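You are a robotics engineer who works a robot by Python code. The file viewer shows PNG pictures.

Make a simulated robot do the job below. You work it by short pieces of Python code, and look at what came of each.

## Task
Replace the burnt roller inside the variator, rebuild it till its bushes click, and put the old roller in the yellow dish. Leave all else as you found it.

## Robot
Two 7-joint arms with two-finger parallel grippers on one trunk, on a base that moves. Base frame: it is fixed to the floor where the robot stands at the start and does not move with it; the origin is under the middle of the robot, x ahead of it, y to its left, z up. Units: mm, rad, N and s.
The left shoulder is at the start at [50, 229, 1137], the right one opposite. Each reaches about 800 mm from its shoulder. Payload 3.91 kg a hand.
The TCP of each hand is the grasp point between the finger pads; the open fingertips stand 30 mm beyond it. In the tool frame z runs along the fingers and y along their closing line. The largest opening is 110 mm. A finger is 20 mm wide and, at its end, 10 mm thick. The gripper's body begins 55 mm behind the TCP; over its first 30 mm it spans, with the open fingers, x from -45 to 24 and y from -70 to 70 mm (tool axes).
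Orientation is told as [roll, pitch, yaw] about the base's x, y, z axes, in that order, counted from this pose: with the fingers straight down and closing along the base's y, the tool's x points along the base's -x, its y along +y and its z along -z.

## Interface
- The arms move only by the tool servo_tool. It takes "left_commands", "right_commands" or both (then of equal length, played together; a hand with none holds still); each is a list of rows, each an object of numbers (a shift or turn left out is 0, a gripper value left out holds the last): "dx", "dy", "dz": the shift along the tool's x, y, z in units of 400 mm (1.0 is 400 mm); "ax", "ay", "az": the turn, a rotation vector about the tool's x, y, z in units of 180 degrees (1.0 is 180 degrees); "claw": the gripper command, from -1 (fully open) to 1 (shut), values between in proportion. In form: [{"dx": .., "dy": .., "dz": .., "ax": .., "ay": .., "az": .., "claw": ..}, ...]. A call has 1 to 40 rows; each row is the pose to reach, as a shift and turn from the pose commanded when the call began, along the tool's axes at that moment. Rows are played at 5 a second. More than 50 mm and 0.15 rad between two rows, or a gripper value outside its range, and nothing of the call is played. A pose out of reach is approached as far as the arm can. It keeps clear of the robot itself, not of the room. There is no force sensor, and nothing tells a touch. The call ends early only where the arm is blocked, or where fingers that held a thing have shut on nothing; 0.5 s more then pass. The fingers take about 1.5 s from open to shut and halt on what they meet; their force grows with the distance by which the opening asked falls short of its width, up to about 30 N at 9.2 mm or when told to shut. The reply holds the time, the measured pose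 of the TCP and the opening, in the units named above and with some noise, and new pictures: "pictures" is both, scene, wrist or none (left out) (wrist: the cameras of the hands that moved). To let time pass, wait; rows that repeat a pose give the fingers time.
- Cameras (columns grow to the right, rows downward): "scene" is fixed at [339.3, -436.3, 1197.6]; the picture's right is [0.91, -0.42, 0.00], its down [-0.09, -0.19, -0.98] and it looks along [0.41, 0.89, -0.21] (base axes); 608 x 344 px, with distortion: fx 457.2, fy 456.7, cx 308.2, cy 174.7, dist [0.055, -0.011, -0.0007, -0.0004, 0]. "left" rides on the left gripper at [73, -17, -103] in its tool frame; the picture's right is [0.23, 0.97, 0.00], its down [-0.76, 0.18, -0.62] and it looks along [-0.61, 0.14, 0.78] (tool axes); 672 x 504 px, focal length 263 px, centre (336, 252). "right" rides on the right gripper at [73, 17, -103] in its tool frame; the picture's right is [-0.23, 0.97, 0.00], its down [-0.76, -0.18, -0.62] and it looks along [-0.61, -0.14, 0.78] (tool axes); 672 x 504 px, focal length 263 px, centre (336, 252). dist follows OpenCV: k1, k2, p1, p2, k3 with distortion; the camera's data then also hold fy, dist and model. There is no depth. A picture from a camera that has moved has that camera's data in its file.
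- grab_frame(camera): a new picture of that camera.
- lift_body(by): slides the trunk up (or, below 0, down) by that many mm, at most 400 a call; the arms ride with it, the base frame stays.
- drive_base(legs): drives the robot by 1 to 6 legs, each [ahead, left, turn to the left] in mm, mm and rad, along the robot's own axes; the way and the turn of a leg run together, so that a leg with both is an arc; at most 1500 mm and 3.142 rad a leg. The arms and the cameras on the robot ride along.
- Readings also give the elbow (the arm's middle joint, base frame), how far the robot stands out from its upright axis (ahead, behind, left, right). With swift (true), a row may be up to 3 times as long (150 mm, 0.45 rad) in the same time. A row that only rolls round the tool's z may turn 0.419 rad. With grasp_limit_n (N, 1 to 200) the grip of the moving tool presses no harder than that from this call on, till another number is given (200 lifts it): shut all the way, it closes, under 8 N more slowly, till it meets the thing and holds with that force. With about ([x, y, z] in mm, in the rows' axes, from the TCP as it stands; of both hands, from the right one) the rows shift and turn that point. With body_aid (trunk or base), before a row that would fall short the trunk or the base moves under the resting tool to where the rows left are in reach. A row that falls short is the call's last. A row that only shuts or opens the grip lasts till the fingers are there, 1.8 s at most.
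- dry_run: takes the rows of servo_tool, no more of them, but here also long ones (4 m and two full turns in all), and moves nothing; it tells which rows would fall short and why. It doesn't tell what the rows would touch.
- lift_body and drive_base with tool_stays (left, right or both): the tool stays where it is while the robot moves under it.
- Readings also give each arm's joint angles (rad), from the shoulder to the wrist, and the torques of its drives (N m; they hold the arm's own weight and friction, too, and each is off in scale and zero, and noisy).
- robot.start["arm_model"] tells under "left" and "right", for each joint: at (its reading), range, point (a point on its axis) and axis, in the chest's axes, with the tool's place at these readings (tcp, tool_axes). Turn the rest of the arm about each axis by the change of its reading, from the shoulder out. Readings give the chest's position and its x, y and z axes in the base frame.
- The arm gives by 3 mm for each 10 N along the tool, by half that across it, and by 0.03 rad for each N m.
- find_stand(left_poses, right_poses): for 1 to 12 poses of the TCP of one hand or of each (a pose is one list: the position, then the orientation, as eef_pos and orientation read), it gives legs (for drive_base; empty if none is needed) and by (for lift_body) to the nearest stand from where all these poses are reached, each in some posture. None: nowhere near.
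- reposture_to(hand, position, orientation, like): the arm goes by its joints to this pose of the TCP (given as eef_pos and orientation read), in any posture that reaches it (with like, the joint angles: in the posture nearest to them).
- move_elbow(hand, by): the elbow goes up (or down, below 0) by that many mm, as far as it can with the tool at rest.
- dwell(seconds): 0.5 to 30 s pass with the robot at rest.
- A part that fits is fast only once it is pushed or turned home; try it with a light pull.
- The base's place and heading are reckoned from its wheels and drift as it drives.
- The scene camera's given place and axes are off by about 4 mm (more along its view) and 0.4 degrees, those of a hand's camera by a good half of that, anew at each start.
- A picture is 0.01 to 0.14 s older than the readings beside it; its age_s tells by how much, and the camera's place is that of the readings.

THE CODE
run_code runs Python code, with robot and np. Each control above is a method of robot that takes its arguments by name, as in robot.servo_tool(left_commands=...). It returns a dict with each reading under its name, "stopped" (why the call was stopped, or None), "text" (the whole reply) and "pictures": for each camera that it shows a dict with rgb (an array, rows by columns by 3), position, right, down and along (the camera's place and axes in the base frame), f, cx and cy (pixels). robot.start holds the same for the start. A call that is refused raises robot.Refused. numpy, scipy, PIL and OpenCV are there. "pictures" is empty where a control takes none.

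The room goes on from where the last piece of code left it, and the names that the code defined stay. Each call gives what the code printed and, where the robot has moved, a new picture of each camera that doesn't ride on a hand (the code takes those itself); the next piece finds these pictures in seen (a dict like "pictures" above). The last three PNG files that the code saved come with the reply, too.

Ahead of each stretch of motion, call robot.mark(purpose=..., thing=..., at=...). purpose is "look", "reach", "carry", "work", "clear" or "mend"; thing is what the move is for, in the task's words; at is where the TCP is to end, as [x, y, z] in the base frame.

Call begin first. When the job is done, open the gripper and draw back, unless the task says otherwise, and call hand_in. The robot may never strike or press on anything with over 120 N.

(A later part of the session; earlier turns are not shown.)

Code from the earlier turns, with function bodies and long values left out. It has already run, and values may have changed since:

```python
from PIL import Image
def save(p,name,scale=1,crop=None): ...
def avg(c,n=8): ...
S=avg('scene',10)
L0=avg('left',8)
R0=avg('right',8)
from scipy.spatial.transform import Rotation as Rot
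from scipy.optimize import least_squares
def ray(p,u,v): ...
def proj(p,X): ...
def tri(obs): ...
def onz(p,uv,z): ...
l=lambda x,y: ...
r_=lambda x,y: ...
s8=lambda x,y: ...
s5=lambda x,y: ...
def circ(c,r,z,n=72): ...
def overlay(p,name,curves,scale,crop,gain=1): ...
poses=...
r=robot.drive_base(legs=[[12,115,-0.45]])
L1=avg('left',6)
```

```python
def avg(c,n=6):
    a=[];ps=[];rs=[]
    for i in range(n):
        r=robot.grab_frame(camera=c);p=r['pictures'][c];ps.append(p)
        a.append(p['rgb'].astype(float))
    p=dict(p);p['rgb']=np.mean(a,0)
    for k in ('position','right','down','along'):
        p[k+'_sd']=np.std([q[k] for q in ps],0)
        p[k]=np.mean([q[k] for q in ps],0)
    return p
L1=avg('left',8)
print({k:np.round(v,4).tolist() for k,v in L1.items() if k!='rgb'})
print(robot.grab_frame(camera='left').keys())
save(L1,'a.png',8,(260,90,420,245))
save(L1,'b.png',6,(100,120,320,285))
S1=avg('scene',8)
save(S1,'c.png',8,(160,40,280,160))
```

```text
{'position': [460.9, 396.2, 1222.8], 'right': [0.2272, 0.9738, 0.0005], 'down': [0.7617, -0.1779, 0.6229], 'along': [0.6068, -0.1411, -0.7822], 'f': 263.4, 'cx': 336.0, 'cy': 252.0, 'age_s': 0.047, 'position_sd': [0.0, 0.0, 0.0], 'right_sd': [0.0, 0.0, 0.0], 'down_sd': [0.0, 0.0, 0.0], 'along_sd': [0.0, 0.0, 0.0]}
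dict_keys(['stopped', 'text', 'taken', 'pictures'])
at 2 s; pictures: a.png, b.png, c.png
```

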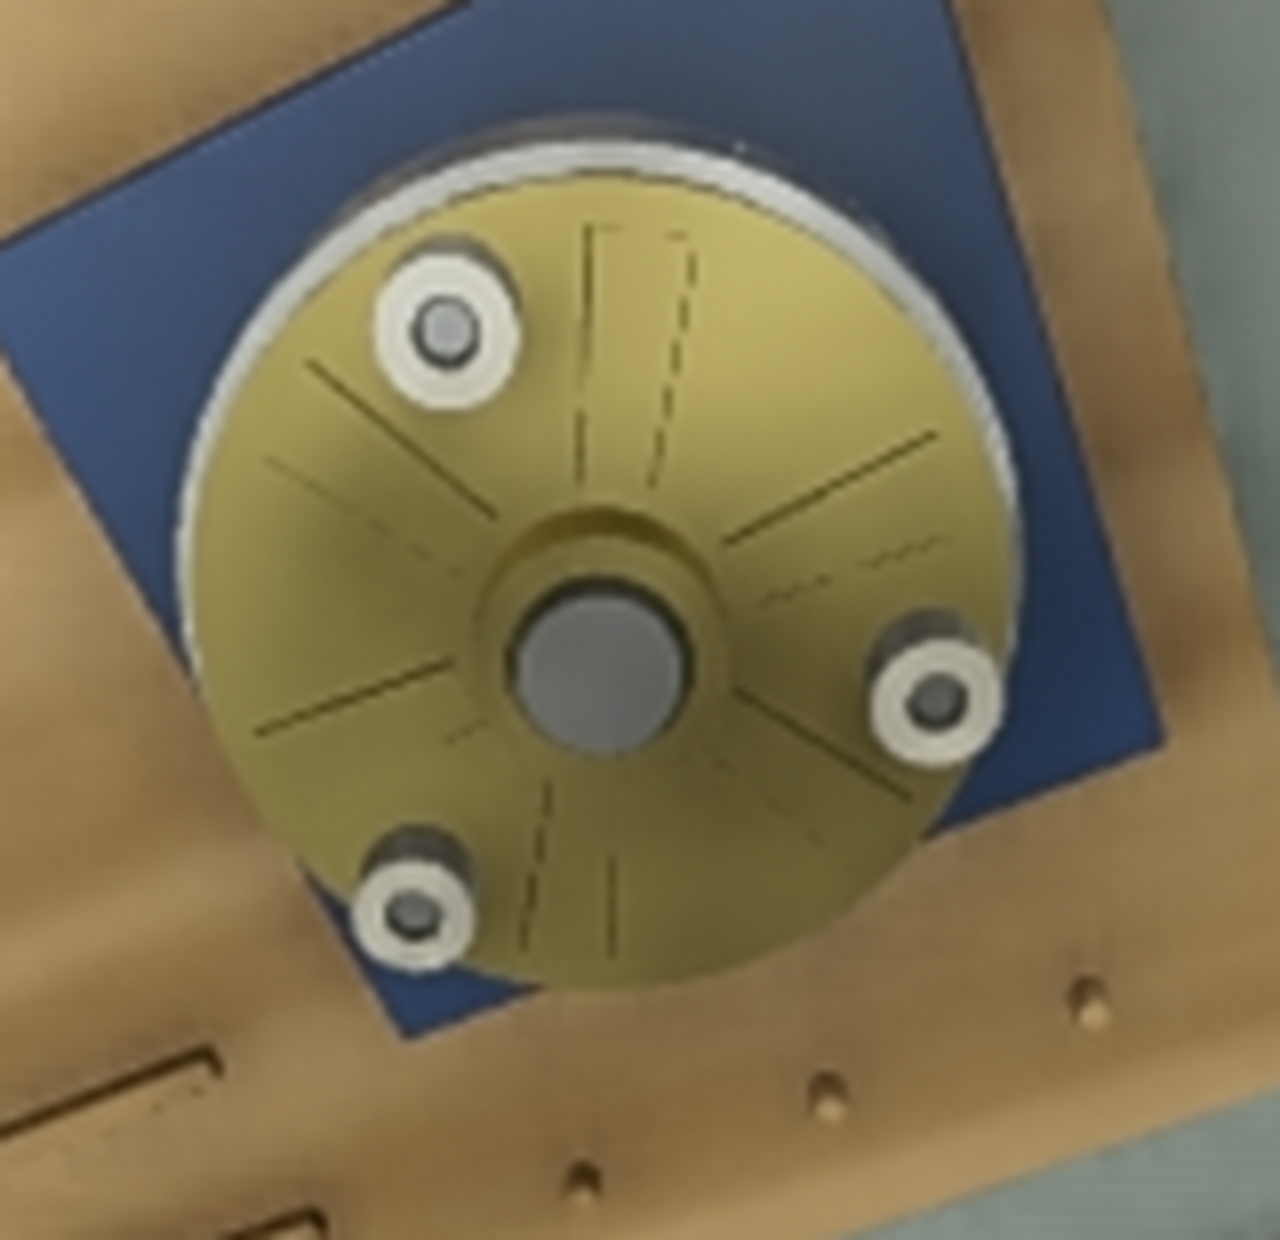

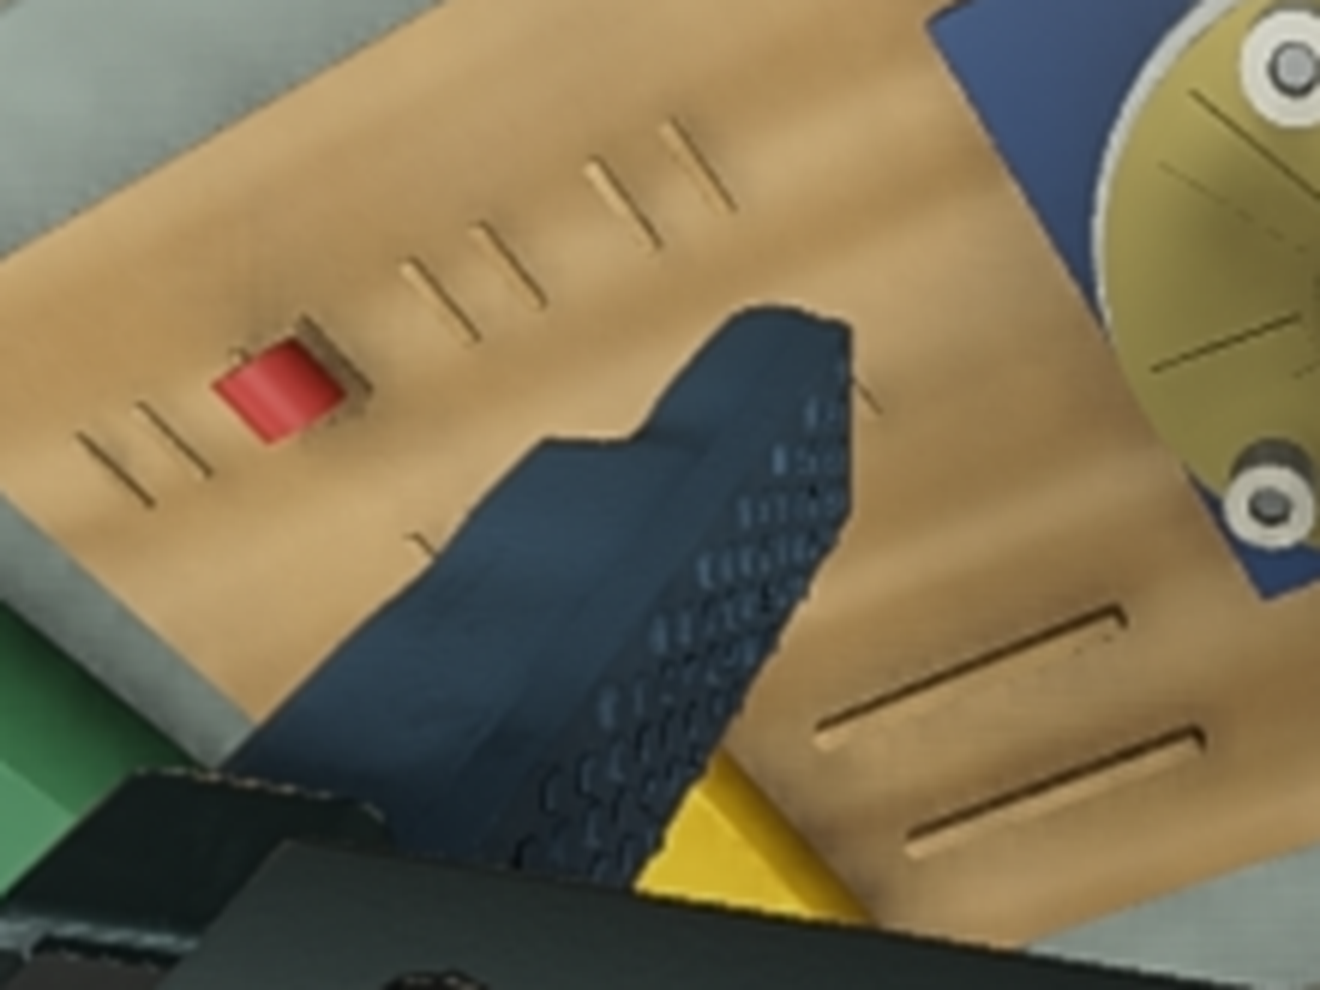

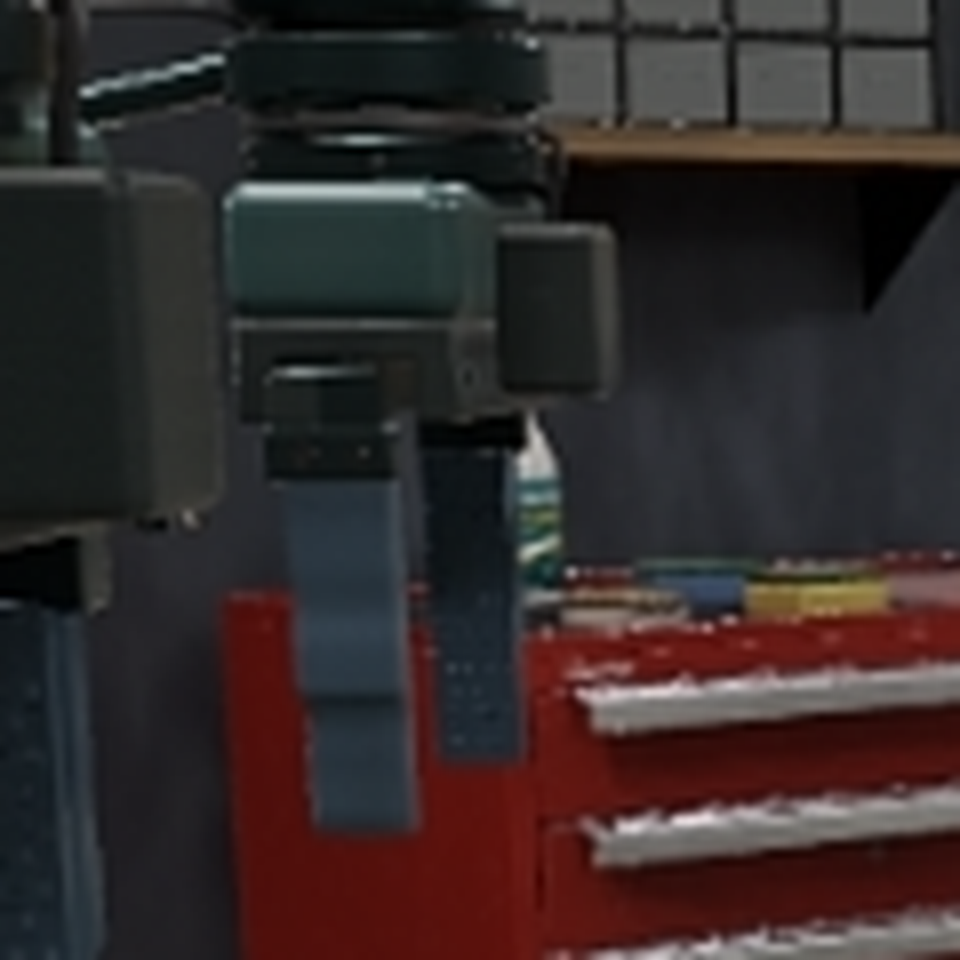

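```python
a8=lambda x,y:(L1,(260+x/8,90+y/8))
b6=lambda x,y:(L1,(100+x/6,120+y/6))
for n,(o,z) in dict(A=(a8(447,331),953),B=(a8(936,702),953),Cc=(a8(414,914),953),shaft=(a8(600,674),953),
   pin1=(a8(1094,1012),892),pin2=(a8(830,1106),892),pin3=(a8(583,1192),892),blueFL=(a8(1167,742),894),blueFR=(a8(407,1041),894),blueNR=(b6(926,24),894),
   r1a=(b6(1118,620),892),r1b=(b6(820,742),892),r2a=(b6(1198,742),892),r2b=(b6(910,852),892),roller=(b6(280,390),896)).items():
    print(n,onz(*o,z))
print(tri([a8(447,331),s8(456,226)]),tri([a8(936,702),s8(645,141)]),tri([a8(414,914),s8(801,212)]))
R_down=np.diag([-1.,1,-1])
def Rm(o): return Rot.from_euler('xyz',o).as_matrix()@R_down
def tips(r,op=None):
    op=r['left_opening'] if op is None else op
    pts=[]
    for s in (-1,1):
        for t in np.linspace(0,1,8):
            for y in (op/2,op/2+10): pts.append([-10+20*t,s*y,30])
            for x in (-10,10): pts.append([x,s*op/2,30-30*t])
    return np.array(r['left_eef_pos'])+np.array(pts)@Rm(r['left_orientation']).T
r1=r
overlay(S1,'a.png',[tips(r1)],14,(180,105,240,155))
overlay(L1,'b.png',[tips(r1)],5,(190,160,480,300))
Rt=Rm(r1['left_orientation'])
print(Rt.T@(L1['position']-r1['left_eef_pos']),[np.round(Rt.T@L1[k],4).tolist() for k in ('right','down','along')])
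Rt=Rm(robot.start['left_orientation'])
print(Rt.T@(L0['position']-robot.start['left_eef_pos']),[np.round(Rt.T@L0[k],4).tolist() for k in ('right','down','along')])
```

```text
A [521.7 362.3 953. ]
B [581.3 413.3 953. ]
Cc [595.9 336.4 953. ]
shaft [567.3 370.4 953. ]
pin1 [673.5 437.3 892. ]
pin2 [682.7 387.3 892. ]
pin3 [691.4 337.7 892. ]
blueFL [623.2 453.2 894. ]
blueFR [649.9 314.7 894. ]
blueNR [511.3 288.1 894. ]
r1a [648.1 277.4 892. ]
r1b [665.9 188.9 892. ]
r2a [688.3 284.9 892. ]
r2b [706.4 195.8 892. ]
roller [547.6 119.8 896. ]
(array([520.7, 362.6, 954. ]), [array([-0.1, -0.9]), array([ 0.5, -0.1])]) (array([579.7, 413.3, 954.4]), [array([-0. , -0.9]), array([ 0.5, -0.2])]) (array([594., 337., 955.]), [array([-0. , -0.7]), array([ 0.4, -0.2])])
[  71.7  -14.8 -103.7] [[0.2268, 0.9739, -0.0005], [-0.7619, 0.1772, -0.6229], [-0.6067, 0.1417, 0.7822]]
[  73.4  -15.9 -103.9] [[0.2266, 0.9739, -0.0005], [-0.7624, 0.1771, -0.6224], [-0.6061, 0.1414, 0.7827]]
at 2 s; pictures: a.png, b.png
```

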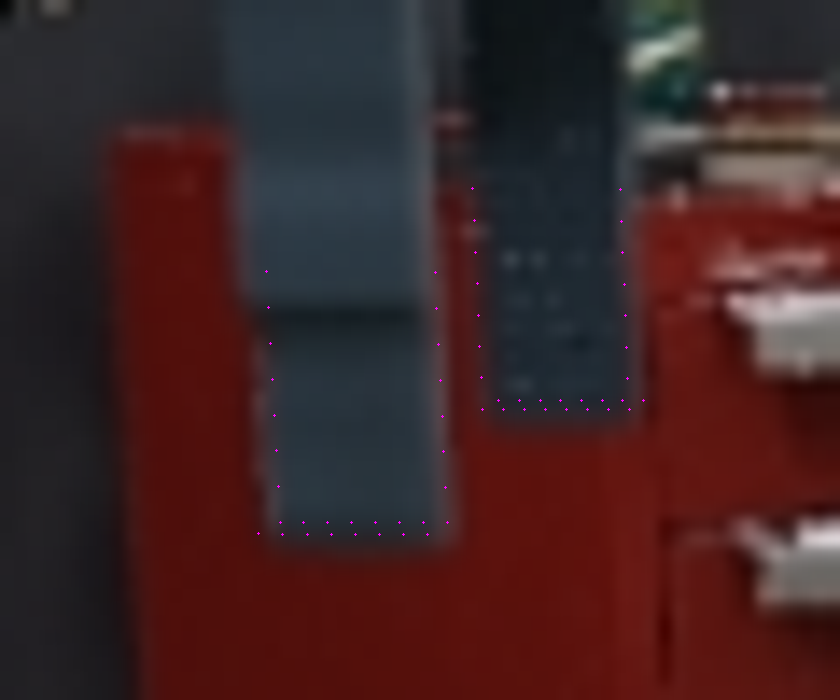

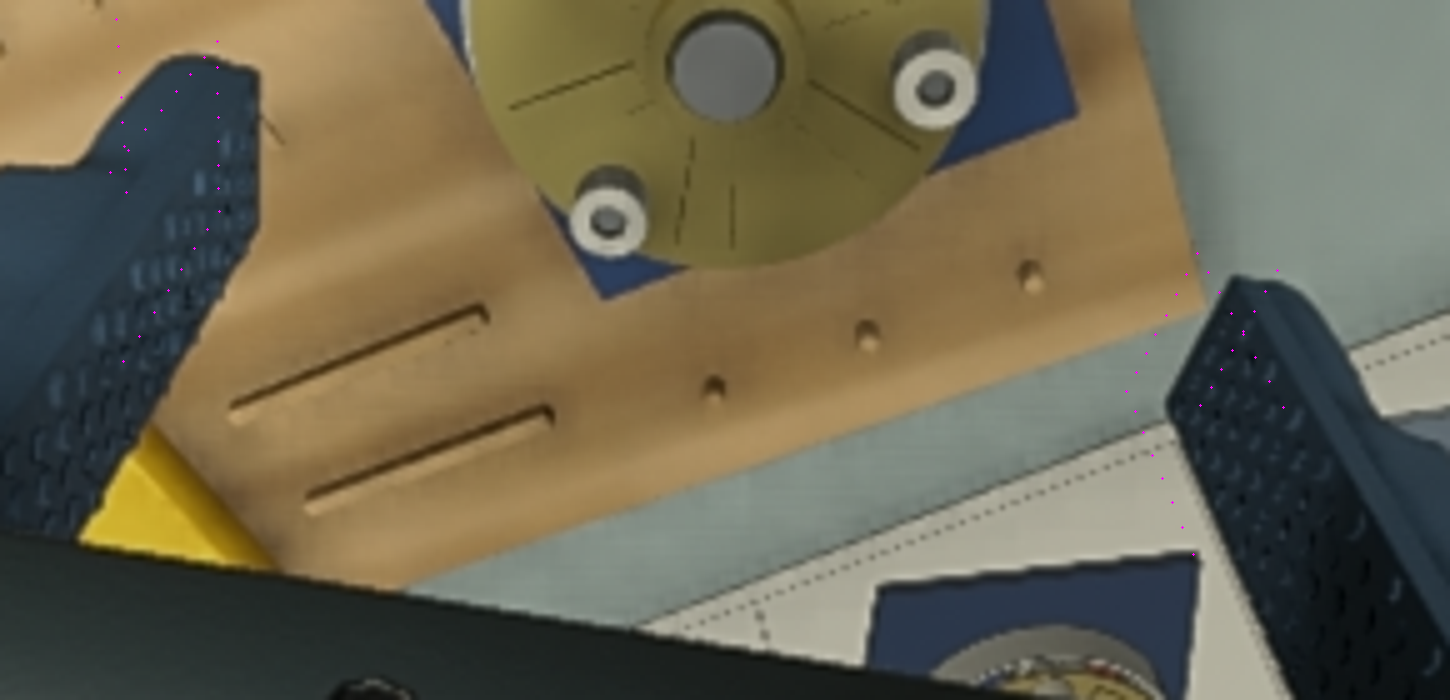

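```python
az=np.arctan2(17,73)
rr=np.array([np.sin(az),np.cos(az),0]);el=np.arcsin(0.7825)
al=np.array([-np.cos(az)*np.cos(el),np.sin(az)*np.cos(el),np.sin(el)]);dn=np.cross(al,rr)
Rct=np.stack([rr,dn,al],1);tct=np.array([73.04,-17,-103.])
print(np.round(Rct,4).tolist())
def toolpose(p):
    Rc=np.stack([p['right'],p['down'],p['along']],1);U,_,Vt=np.linalg.svd(Rc);Rc=U@Vt
    R=Rc@Rct.T
    return p['position']-R@tct,R
def eul(R): return np.round(Rot.from_matrix(R@R_down).as_euler('xyz'),4).tolist()
for p in (L0,L1):
    t,R=toolpose(p);print(t,eul(R))
def camtool(x):
    R=Rot.from_rotvec(x[3:6]).as_matrix()@Rct
    return dict(position=tct+x[:3],right=R[:,0],down=R[:,1],along=R[:,2],f=263.4,cx=336.,cy=252.)
save(L1,'a.png',14,(200,160,260,230));save(L1,'b.png',14,(410,200,480,270))
fp=np.array([[10,-55,30],[-10,-55,30],[10,55,30],[-10,55,30.]]);fu=np.array([[241.6,174.4],[242,206],[436.8,215.4],[423.2,240.6]])
s=least_squares(lambda x:(proj(camtool(np.r_[x,0,0,0]),fp)-fu).ravel(),np.zeros(3));print(s.x,s.fun)
```

```text
[[0.2268, -0.7621, -0.6064], [0.9739, 0.1775, 0.1412], [0.0, -0.6227, 0.7825]]
[ 325.3  462.2 1119.8] [-0.0006, 0.0004, 0.0008]
[ 534.   379.2 1119.8] [0.0006, -0.0003, -0.4579]
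[-0.3 -2.6  0.5] [ 0.6 -1.3 -0.2  0.5  0.3 -0.5 -0.9  1.5]
at 2 s; pictures: a.png, b.png
```

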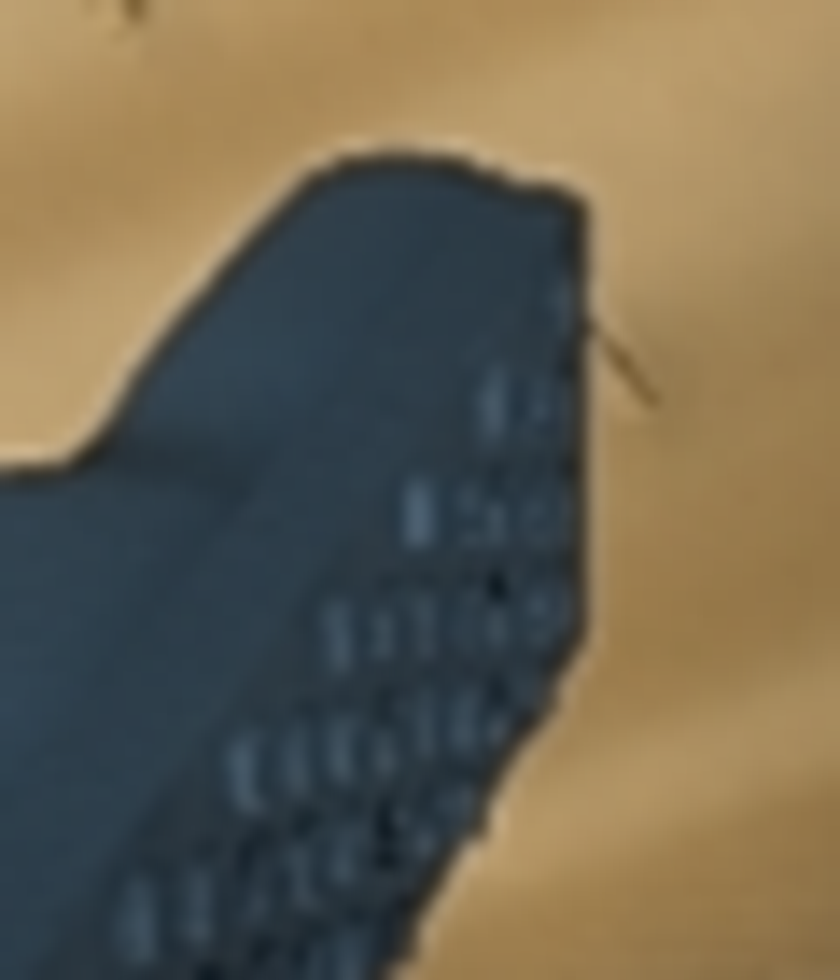

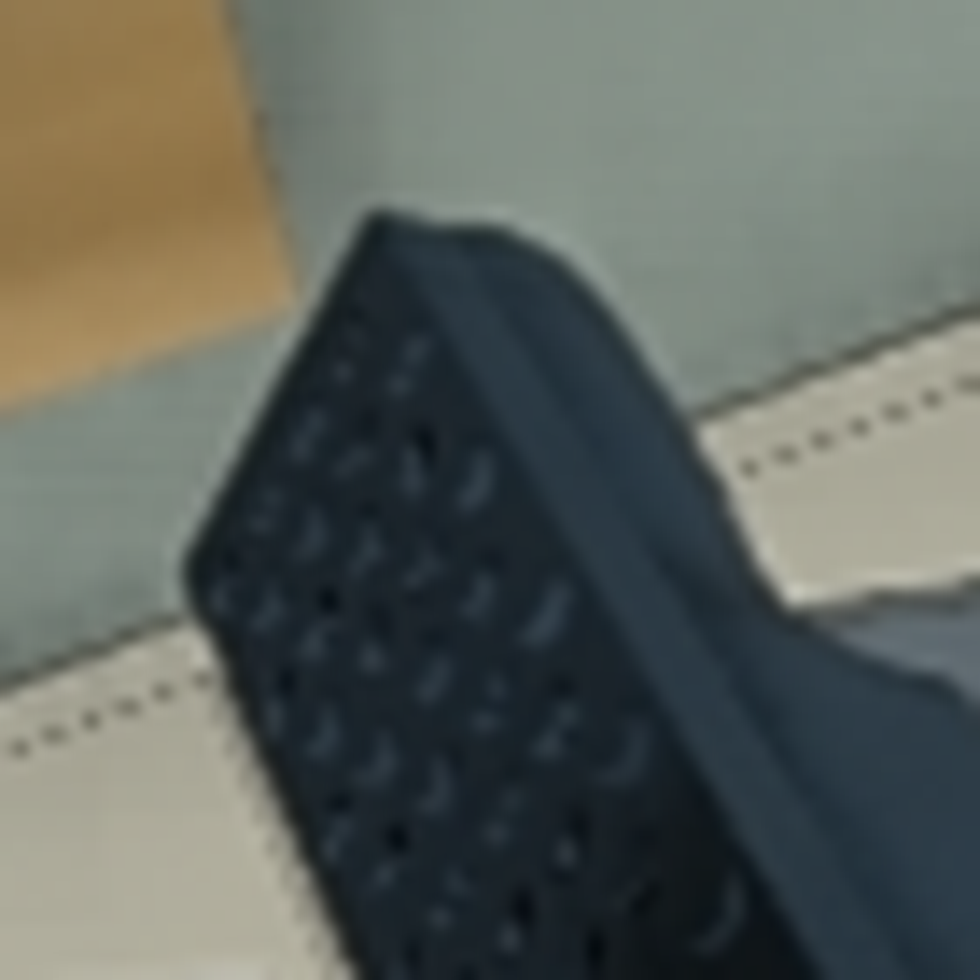

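```python
cal=np.r_[s.x,0,0,0]
def fix(p,x=None):
    x=cal if x is None else x
    t,R=toolpose(p);c=camtool(x);q=dict(p)
    q['position']=t+R@c['position']
    for k in ('right','down','along'): q[k]=R@c[k]
    return q
cmd_t=np.array([533.5,378.8,1119.8]);cmd_R=Rm([0,0,-0.4579]);cmd_op=110.
LOG=[]
def mkrows(poses):
    rows=[]
    for t,R,op in poses:
        d=cmd_R.T@(t-cmd_t)/400;a=Rot.from_matrix(cmd_R.T@R).as_rotvec()/np.pi
        row=dict(dx=d[0],dy=d[1],dz=d[2],ax=a[0],ay=a[1],az=a[2])
        if op is not None: row['claw']=float(np.clip(1-op/55,-1,1))
        rows.append({k:float(v) for k,v in row.items()})
    return rows
def plan(wps,yaw=None,op=None,v=180,acc=350,blend=25,R=None,win=(0,1),opwin=None):
    pts=[cmd_t]+[np.array(w,float) for w in wps];dense=[pts[0]]
    for i in range(1,len(pts)-1):
        a,b,c=pts[i-1:i+2];la,lc=np.linalg.norm(a-b),np.linalg.norm(c-b)
        p0=b+(a-b)/la*min(blend,la/2);p2=b+(c-b)/lc*min(blend,lc/2)
        dense+=[(1-u)**2*p0+2*u*(1-u)*b+u*u*p2 for u in np.linspace(0,1,12)]
    dense.append(pts[-1]);dense=np.array(dense)
    sl=np.r_[0,np.cumsum(np.linalg.norm(np.diff(dense,axis=0),axis=1))];Ltot=max(sl[-1],1e-6)
    R1=R if R is not None else (cmd_R if yaw is None else Rm([0,0,yaw]))
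    rv=Rot.from_matrix(R1@cmd_R.T).as_rotvec()
    ta=min(v/acc,np.sqrt(Ltot/acc));T=2*ta+(Ltot-acc*ta*ta)/(acc*ta);fa=ta/T
    n=max(1,int(np.ceil(T*5)))
    while True:
        u=np.arange(1,n+1)/n
        f=np.where(u<fa,u*u/(2*fa),np.where(u>1-fa,1-fa-(1-u)**2/(2*fa),u-fa/2))/(1-fa)
        g=np.clip((f-win[0])/(win[1]-win[0]),0,1)
        if np.max(np.diff(np.r_[0,g]))*np.linalg.norm(rv)<0.145 and np.max(np.diff(np.r_[0,f]))*Ltot<49: break
        n+=1
    out=[]
    for fi,gi in zip(f,g):
        t=np.array([np.interp(fi*Ltot,sl,dense[:,k]) for k in range(3)])
        out.append((t,Rot.from_rotvec(rv*gi).as_matrix()@cmd_R,op if (opwin is None or fi>=opwin) else None))
    return out
def play(poses,**kw):
    global cmd_t,cmd_R,last
    r=robot.servo_tool(left_commands=mkrows(poses),pictures='wrist',**kw);last=r
    cmd_t,cmd_R=poses[-1][0].copy(),poses[-1][1].copy()
    t,R=toolpose(r['pictures']['left'])
    LOG.append(dict(cmd=cmd_t.copy(),cmdR=cmd_R.copy(),t=t,R=R,r=r))
    print('stopped',r['stopped'],'| cmd',cmd_t,'cam-tcp',t,eul(R),'read',r['left_eef_pos'],'op',r['left_opening'],'\n   q',r['left_joint angles'],'tau',r['left_joint torques'],'chest z',r['chest position'][2])
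    if r['stopped']: print(r['text'])
    return r
def go(wps,**kw): return play(plan(wps,**kw))
def grip(op,**kw): return play([(cmd_t,cmd_R,op)],**kw)
F=fix(L1)
A=onz(F,a8(447,331)[1],953);print(A)
robot.mark(purpose="reach",thing="near bush",at=[A[0],A[1],972])
go([[A[0],A[1],1040],[A[0],A[1],1000]],yaw=0.19,op=32,win=(0,0.9))
L2=avg('left');save(L2,'a.png',2);save(L2,'b.png',5,(230,120,480,300))
```

```text
[520.7 359.9 953. ]
stopped None | cmd [ 520.7  359.9 1000. ] cam-tcp [521.  359.6 999.5] [0.0045, 0.0032, 0.1899] read [521.4, 358.5, 998.8] op 32.2 
   q [0.19, 2.042, -0.325, 2.063, 1.941, -1.274, 0.96] tau [4.75, 7.6, 4.11, -2.11, 0.01, 0.13, 0.08] chest z 1135.5
at 4 s; pictures: scene, a.png, b.png
```

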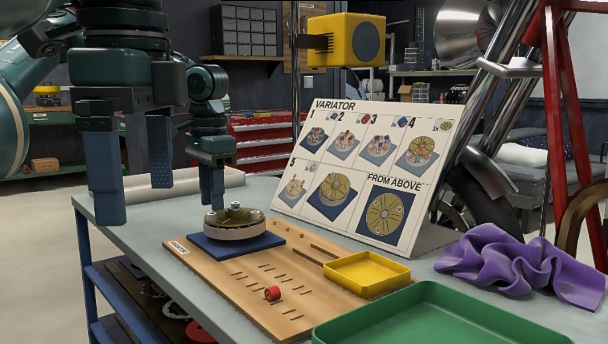

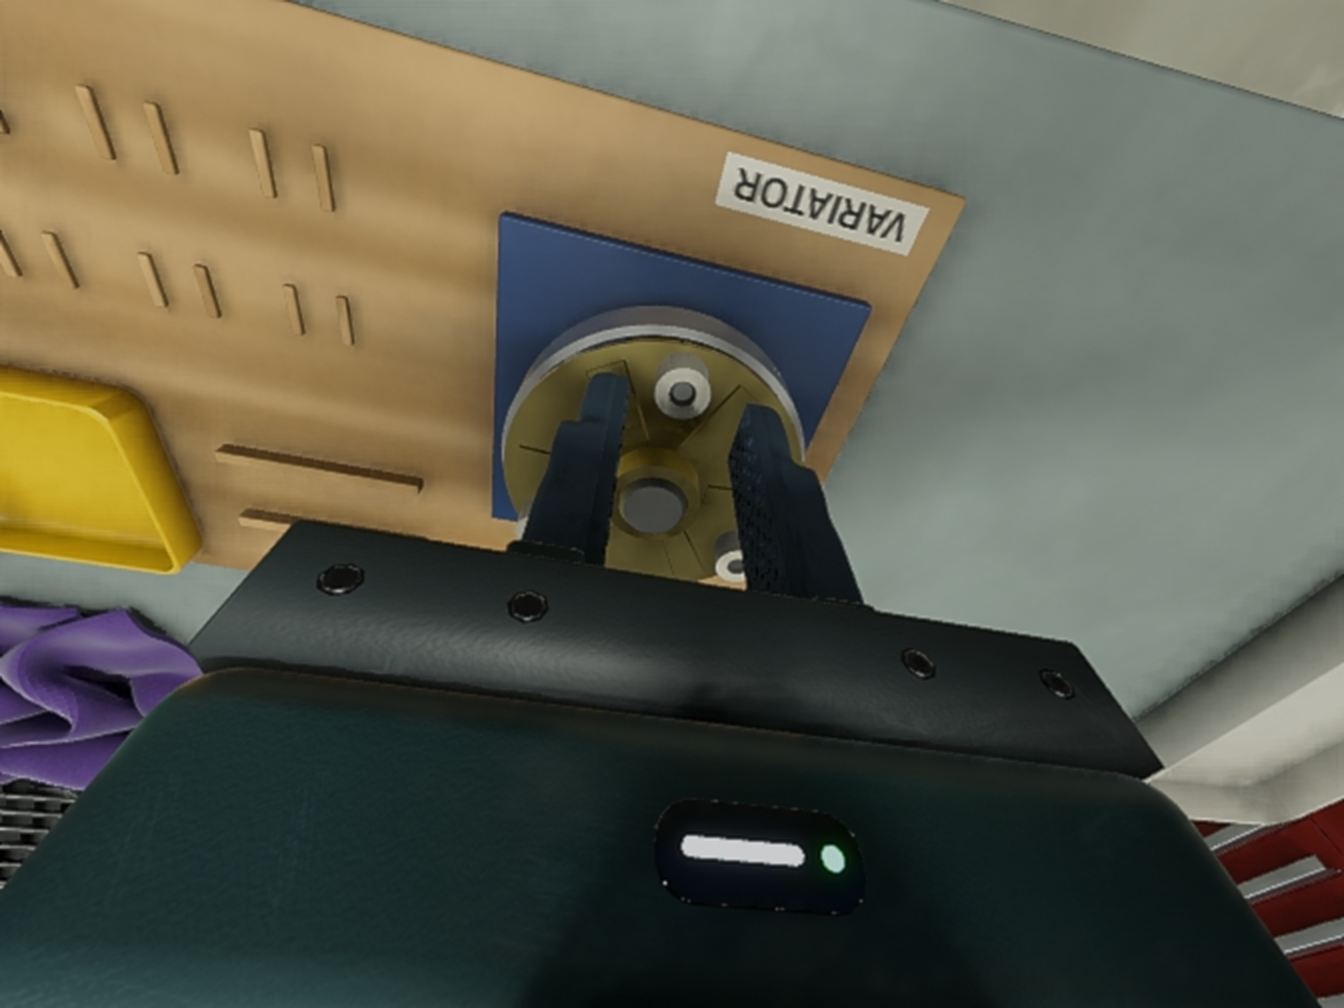

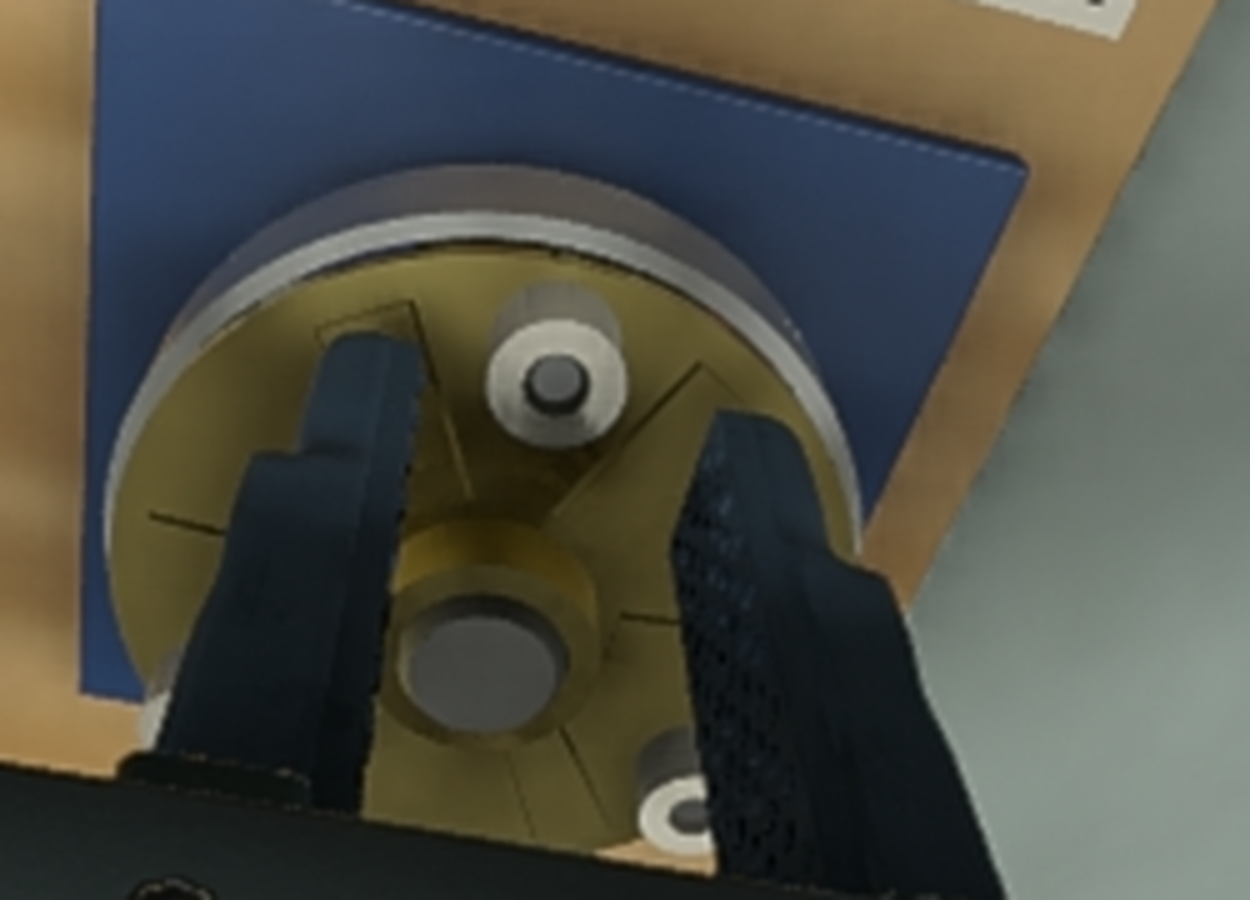

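```python
print(toolpose(L2)[0],eul(toolpose(L2)[1]))
c5=lambda x,y:(230+x/5,120+y/5)
h=lambda x,y:(x/2,y/2)
OBS=dict(A=[(L1,a8(447,331)[1]),(L2,c5(557,384))],shaft=[(L1,a8(600,674)[1]),(L2,c5(484,674))],B=[(L1,a8(936,702)[1]),(L2,c5(693,815))],
 blueNR=[(L1,b6(926,24)[1]),(L2,h(499.5,216))],blueFR=[(L1,a8(407,1041)[1]),(L2,c5(80,694))],blueNL=[(L1,h(741,126)),(L2,c5(1029,175))],
 boardNL=[(L1,h(750,6)),(L2,h(966,200))],lab1=[(L1,h(730,35)),(L2,h(929,208))],lab2=[(L1,h(742,73)),(L2,h(907,256))],lab3=[(L1,h(591,112)),(L2,h(728,152))],lab4=[(L1,h(607,149)),(L2,h(716,205))])
FP=[([10,-55,30],(241.8,173.8)),([-10,-55,30],(242,205.5)),([10,55,30],(436.6,214.8)),([-10,55,30],(422.8,241)),([10,16.1,30],c5(716,409)),([-10,16.1,30],c5(671,537)),([10,-16.1,30],c5(428,347))]
def bundle(OBS,verbose=True):
    names=list(OBS);X0=np.array([tri([(fix(p),uv) for p,uv in OBS[n]])[0] for n in names])
    def res(x):
        out=[x[:3]/2.5,x[3:6]/0.004];X=x[6:].reshape(-1,3);cache={}
        for n,Xi in zip(names,X):
            for p,uv in OBS[n]:
                if id(p) not in cache: cache[id(p)]=fix(p,x[:6])
                out.append((proj(cache[id(p)],Xi)[0]-uv)/0.4)
        c=camtool(x[:6])
        for P_,uv in FP: out.append((proj(c,np.array(P_,float))[0]-uv)/1.0)
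        return np.concatenate(out)
    s=least_squares(res,np.r_[cal,X0.ravel()],x_scale='jac')
    print('cal',np.round(s.x[:6],4).tolist(),'cost',s.cost)
    X=dict(zip(names,s.x[6:].reshape(-1,3)))
    if verbose:
        for n in names: print(n,X[n],[np.round(proj(fix(p,s.x[:6]),X[n])[0]-uv,1).tolist() for p,uv in OBS[n]])
        print(s.fun[-2*len(FP):])
    return s.x[:6],X
cal2,X=bundle(OBS)
F2=fix(L2,cal2);a=X['A'];c=X['shaft']
overlay(F2,'a.png',[circ(a,9,a[2]),circ(a,9,a[2]-13),circ(c,17,a[2]-13),circ(c,17,a[2]-3),circ(c,56,a[2]-13,150),circ(c,11,c[2])],7,(240,140,420,300),1.4)
```

```text
[521.  359.6 999.5] [0.0045, 0.0032, 0.1899]
cal [-0.6592, -2.2096, -0.3501, 0.0024, 0.0034, 0.0032] cost 14.532233409228272
A [519.8 359.9 954.3] [[0.0, -0.1], [-0.0, 0.0]]
shaft [563.8 368.3 957.2] [[0.2, -0.3], [-0.2, 0.1]]
B [579.  410.5 954.4] [[0.1, -0.2], [-0.1, 0.1]]
blueNR [508.6 286.9 899.4] [[-0.2, 0.3], [0.2, -0.1]]
blueFR [645.3 312.8 898.3] [[-0.0, 0.0], [0.0, -0.0]]
blueNL [483.2 423.7 899.5] [[0.0, 0.3], [0.1, -0.2]]
boardNL [439.7 435.5 889.3] [[-0.1, -0.2], [-0.1, 0.2]]
lab1 [447.2 424.7 890.2] [[-0.2, -0.6], [-0.3, 0.4]]
lab2 [462.9 428.3 889.4] [[0.0, 0.1], [0.0, -0.1]]
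lab3 [460.8 351.3 890.3] [[0.1, 0.6], [0.3, -0.3]]
lab4 [476.9 354.6 890.2] [[-0.0, -0.3], [-0.1, 0.2]]
[ 1.  -0.8  0.4  0.8  0.5 -0.5 -0.2  0.6 -0.2 -1.1 -1.4  2.5  0.6 -0.8]
at 4 s; pictures: a.png
```

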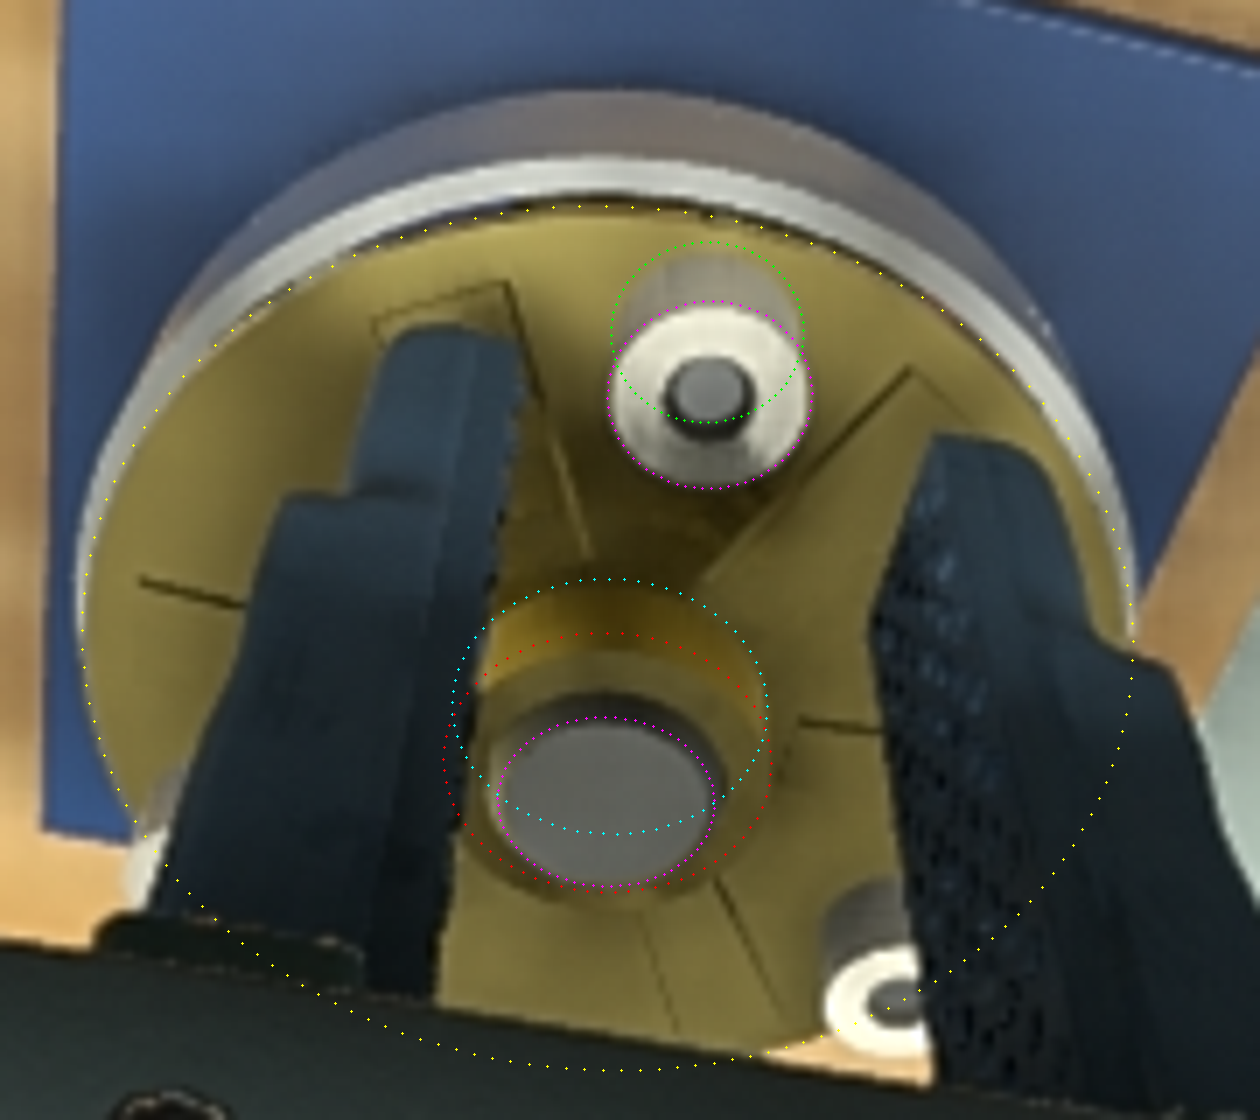

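```python
cal=cal2
gA=np.array([520.0,359.9,975])
go([gA],v=80,acc=200)
L3=avg('left',4);S3=avg('scene',4)
grip(0)
L4=avg('left',4);S4=avg('scene',4)
def pair(ps,name,scale,crop,gain=1.0):
    ims=[]
    for p in ps:
        im=Image.fromarray(np.clip(p['rgb']*gain,0,255).astype(np.uint8)).crop(crop)
        ims.append(np.array(im.resize((int(im.width*scale),int(im.height*scale)),Image.BICUBIC)))
    Image.fromarray(np.hstack(ims)).save(name)
pair([L3,L4],'a.png',6,(285,160,405,290),1.4);pair([S3,S4],'b.png',9,(195,180,275,250),1.2)
```

```text
stopped None | cmd [520.  359.9 975. ] cam-tcp [521.2 360.9 974. ] [0.0053, 0.0002, 0.189] read [519.9, 359.6, 974.2] op 32.4 
   q [0.162, 2.011, -0.358, 2.077, 1.883, -1.223, 0.981] tau [5.37, 8.64, 3.83, -1.69, 0.12, 0.01, -0.02] chest z 1135.5
stopped None | cmd [520.  359.9 975. ] cam-tcp [521.2 360.6 974. ] [0.0045, -0.0001, 0.189] read [519.9, 359.3, 974.3] op 15.7 
   q [0.162, 2.011, -0.358, 2.077, 1.883, -1.223, 0.981] tau [4.74, 8.37, 4.35, -2.01, -0.1, -0.19, 0.02] chest z 1135.5
at 6 s; pictures: scene, a.png, b.png
```

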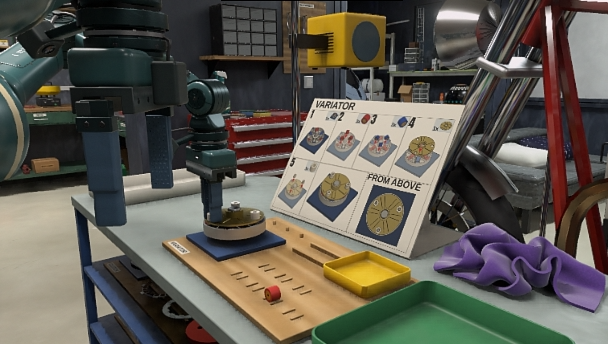

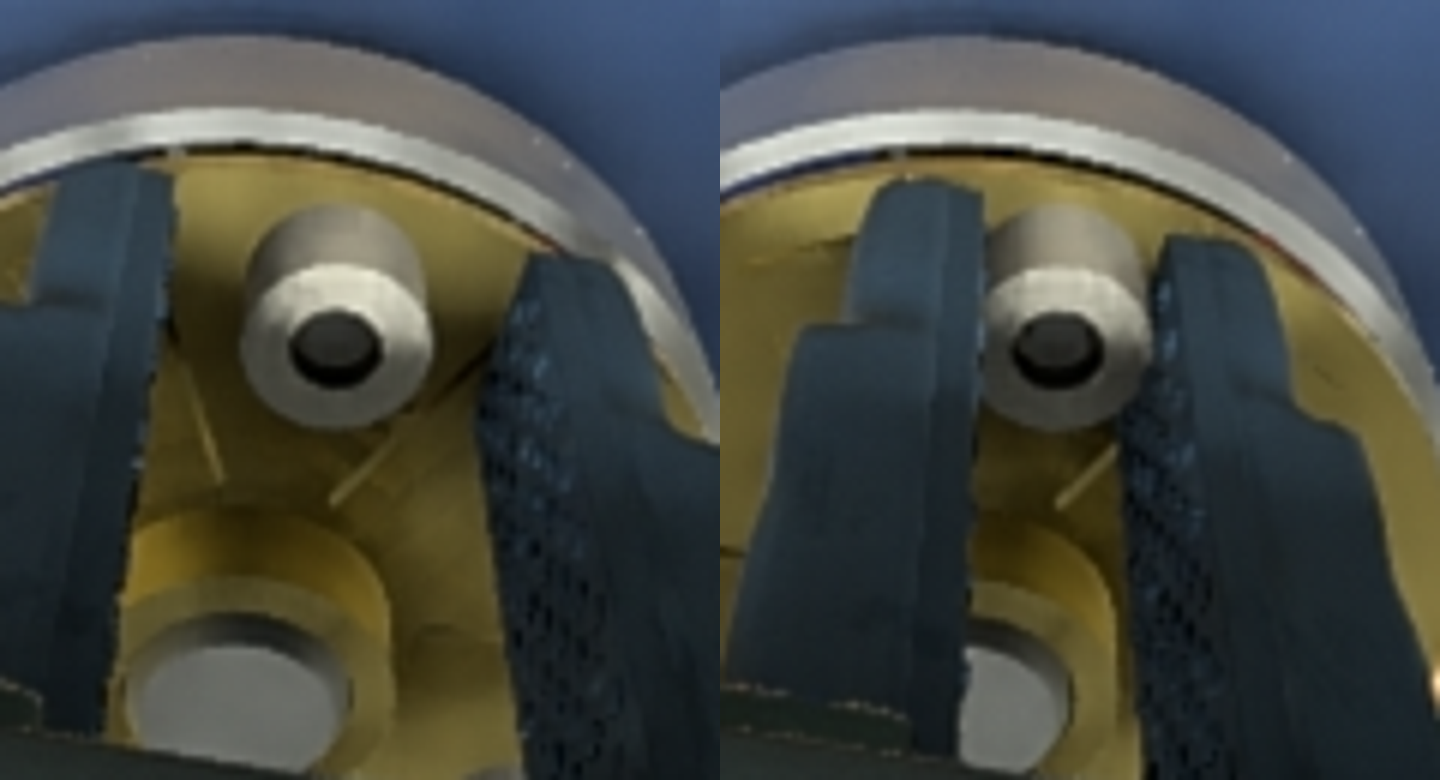

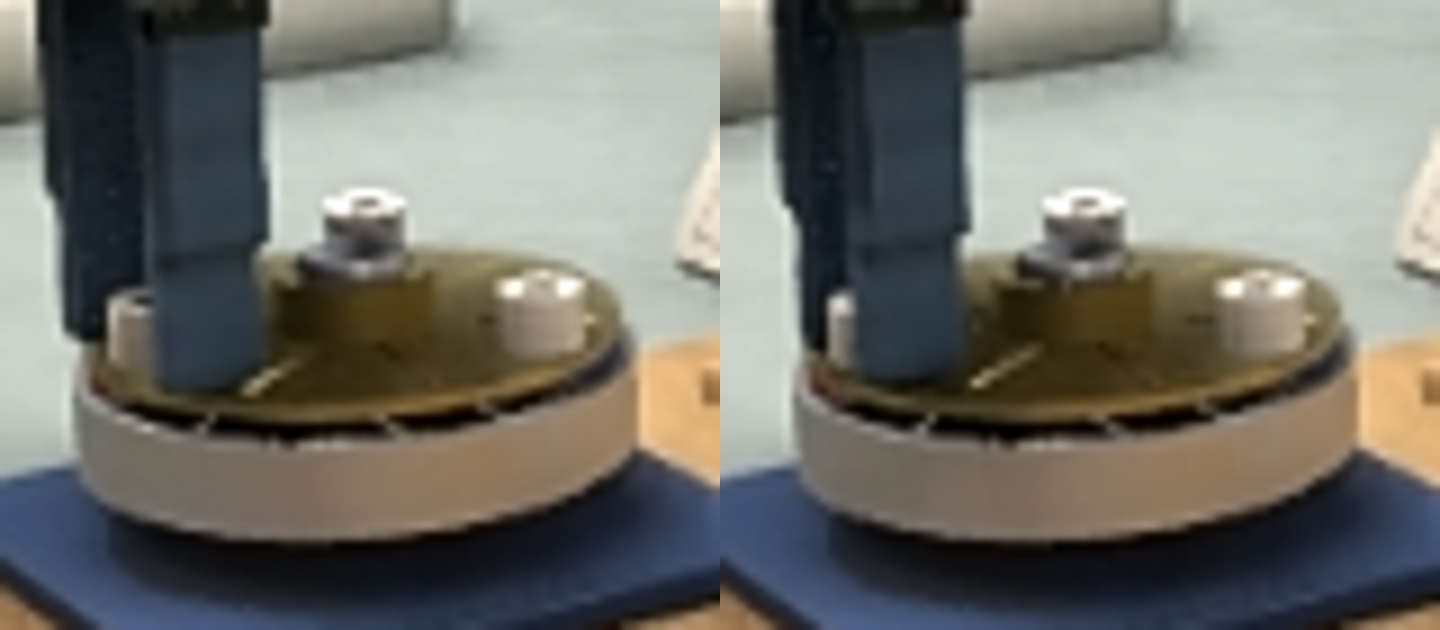

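```python
robot.mark(purpose="work",thing="near bush",at=(gA+[0,0,26]).tolist())
go([gA+[0,0,26]],v=25,acc=60)
L5=avg('left',4);S5=avg('scene',4)
pair([L4,L5],'a.png',6,(285,140,405,290),1.4);pair([S4,S5],'b.png',9,(195,180,275,250),1.2)
```

```text
stopped None | cmd [ 520.   359.9 1001. ] cam-tcp [ 519.9  361.2 1000.8] [0.0056, -0.0006, 0.1901] read [519.4, 357.3, 1001.3] op 15.7 
   q [0.201, 2.04, -0.326, 2.065, 1.941, -1.281, 0.962] tau [5.38, 8.46, 4.47, -2.34, 0.12, -0.08, 0.04] chest z 1135.5
at 8 s; pictures: scene, a.png, b.png
```

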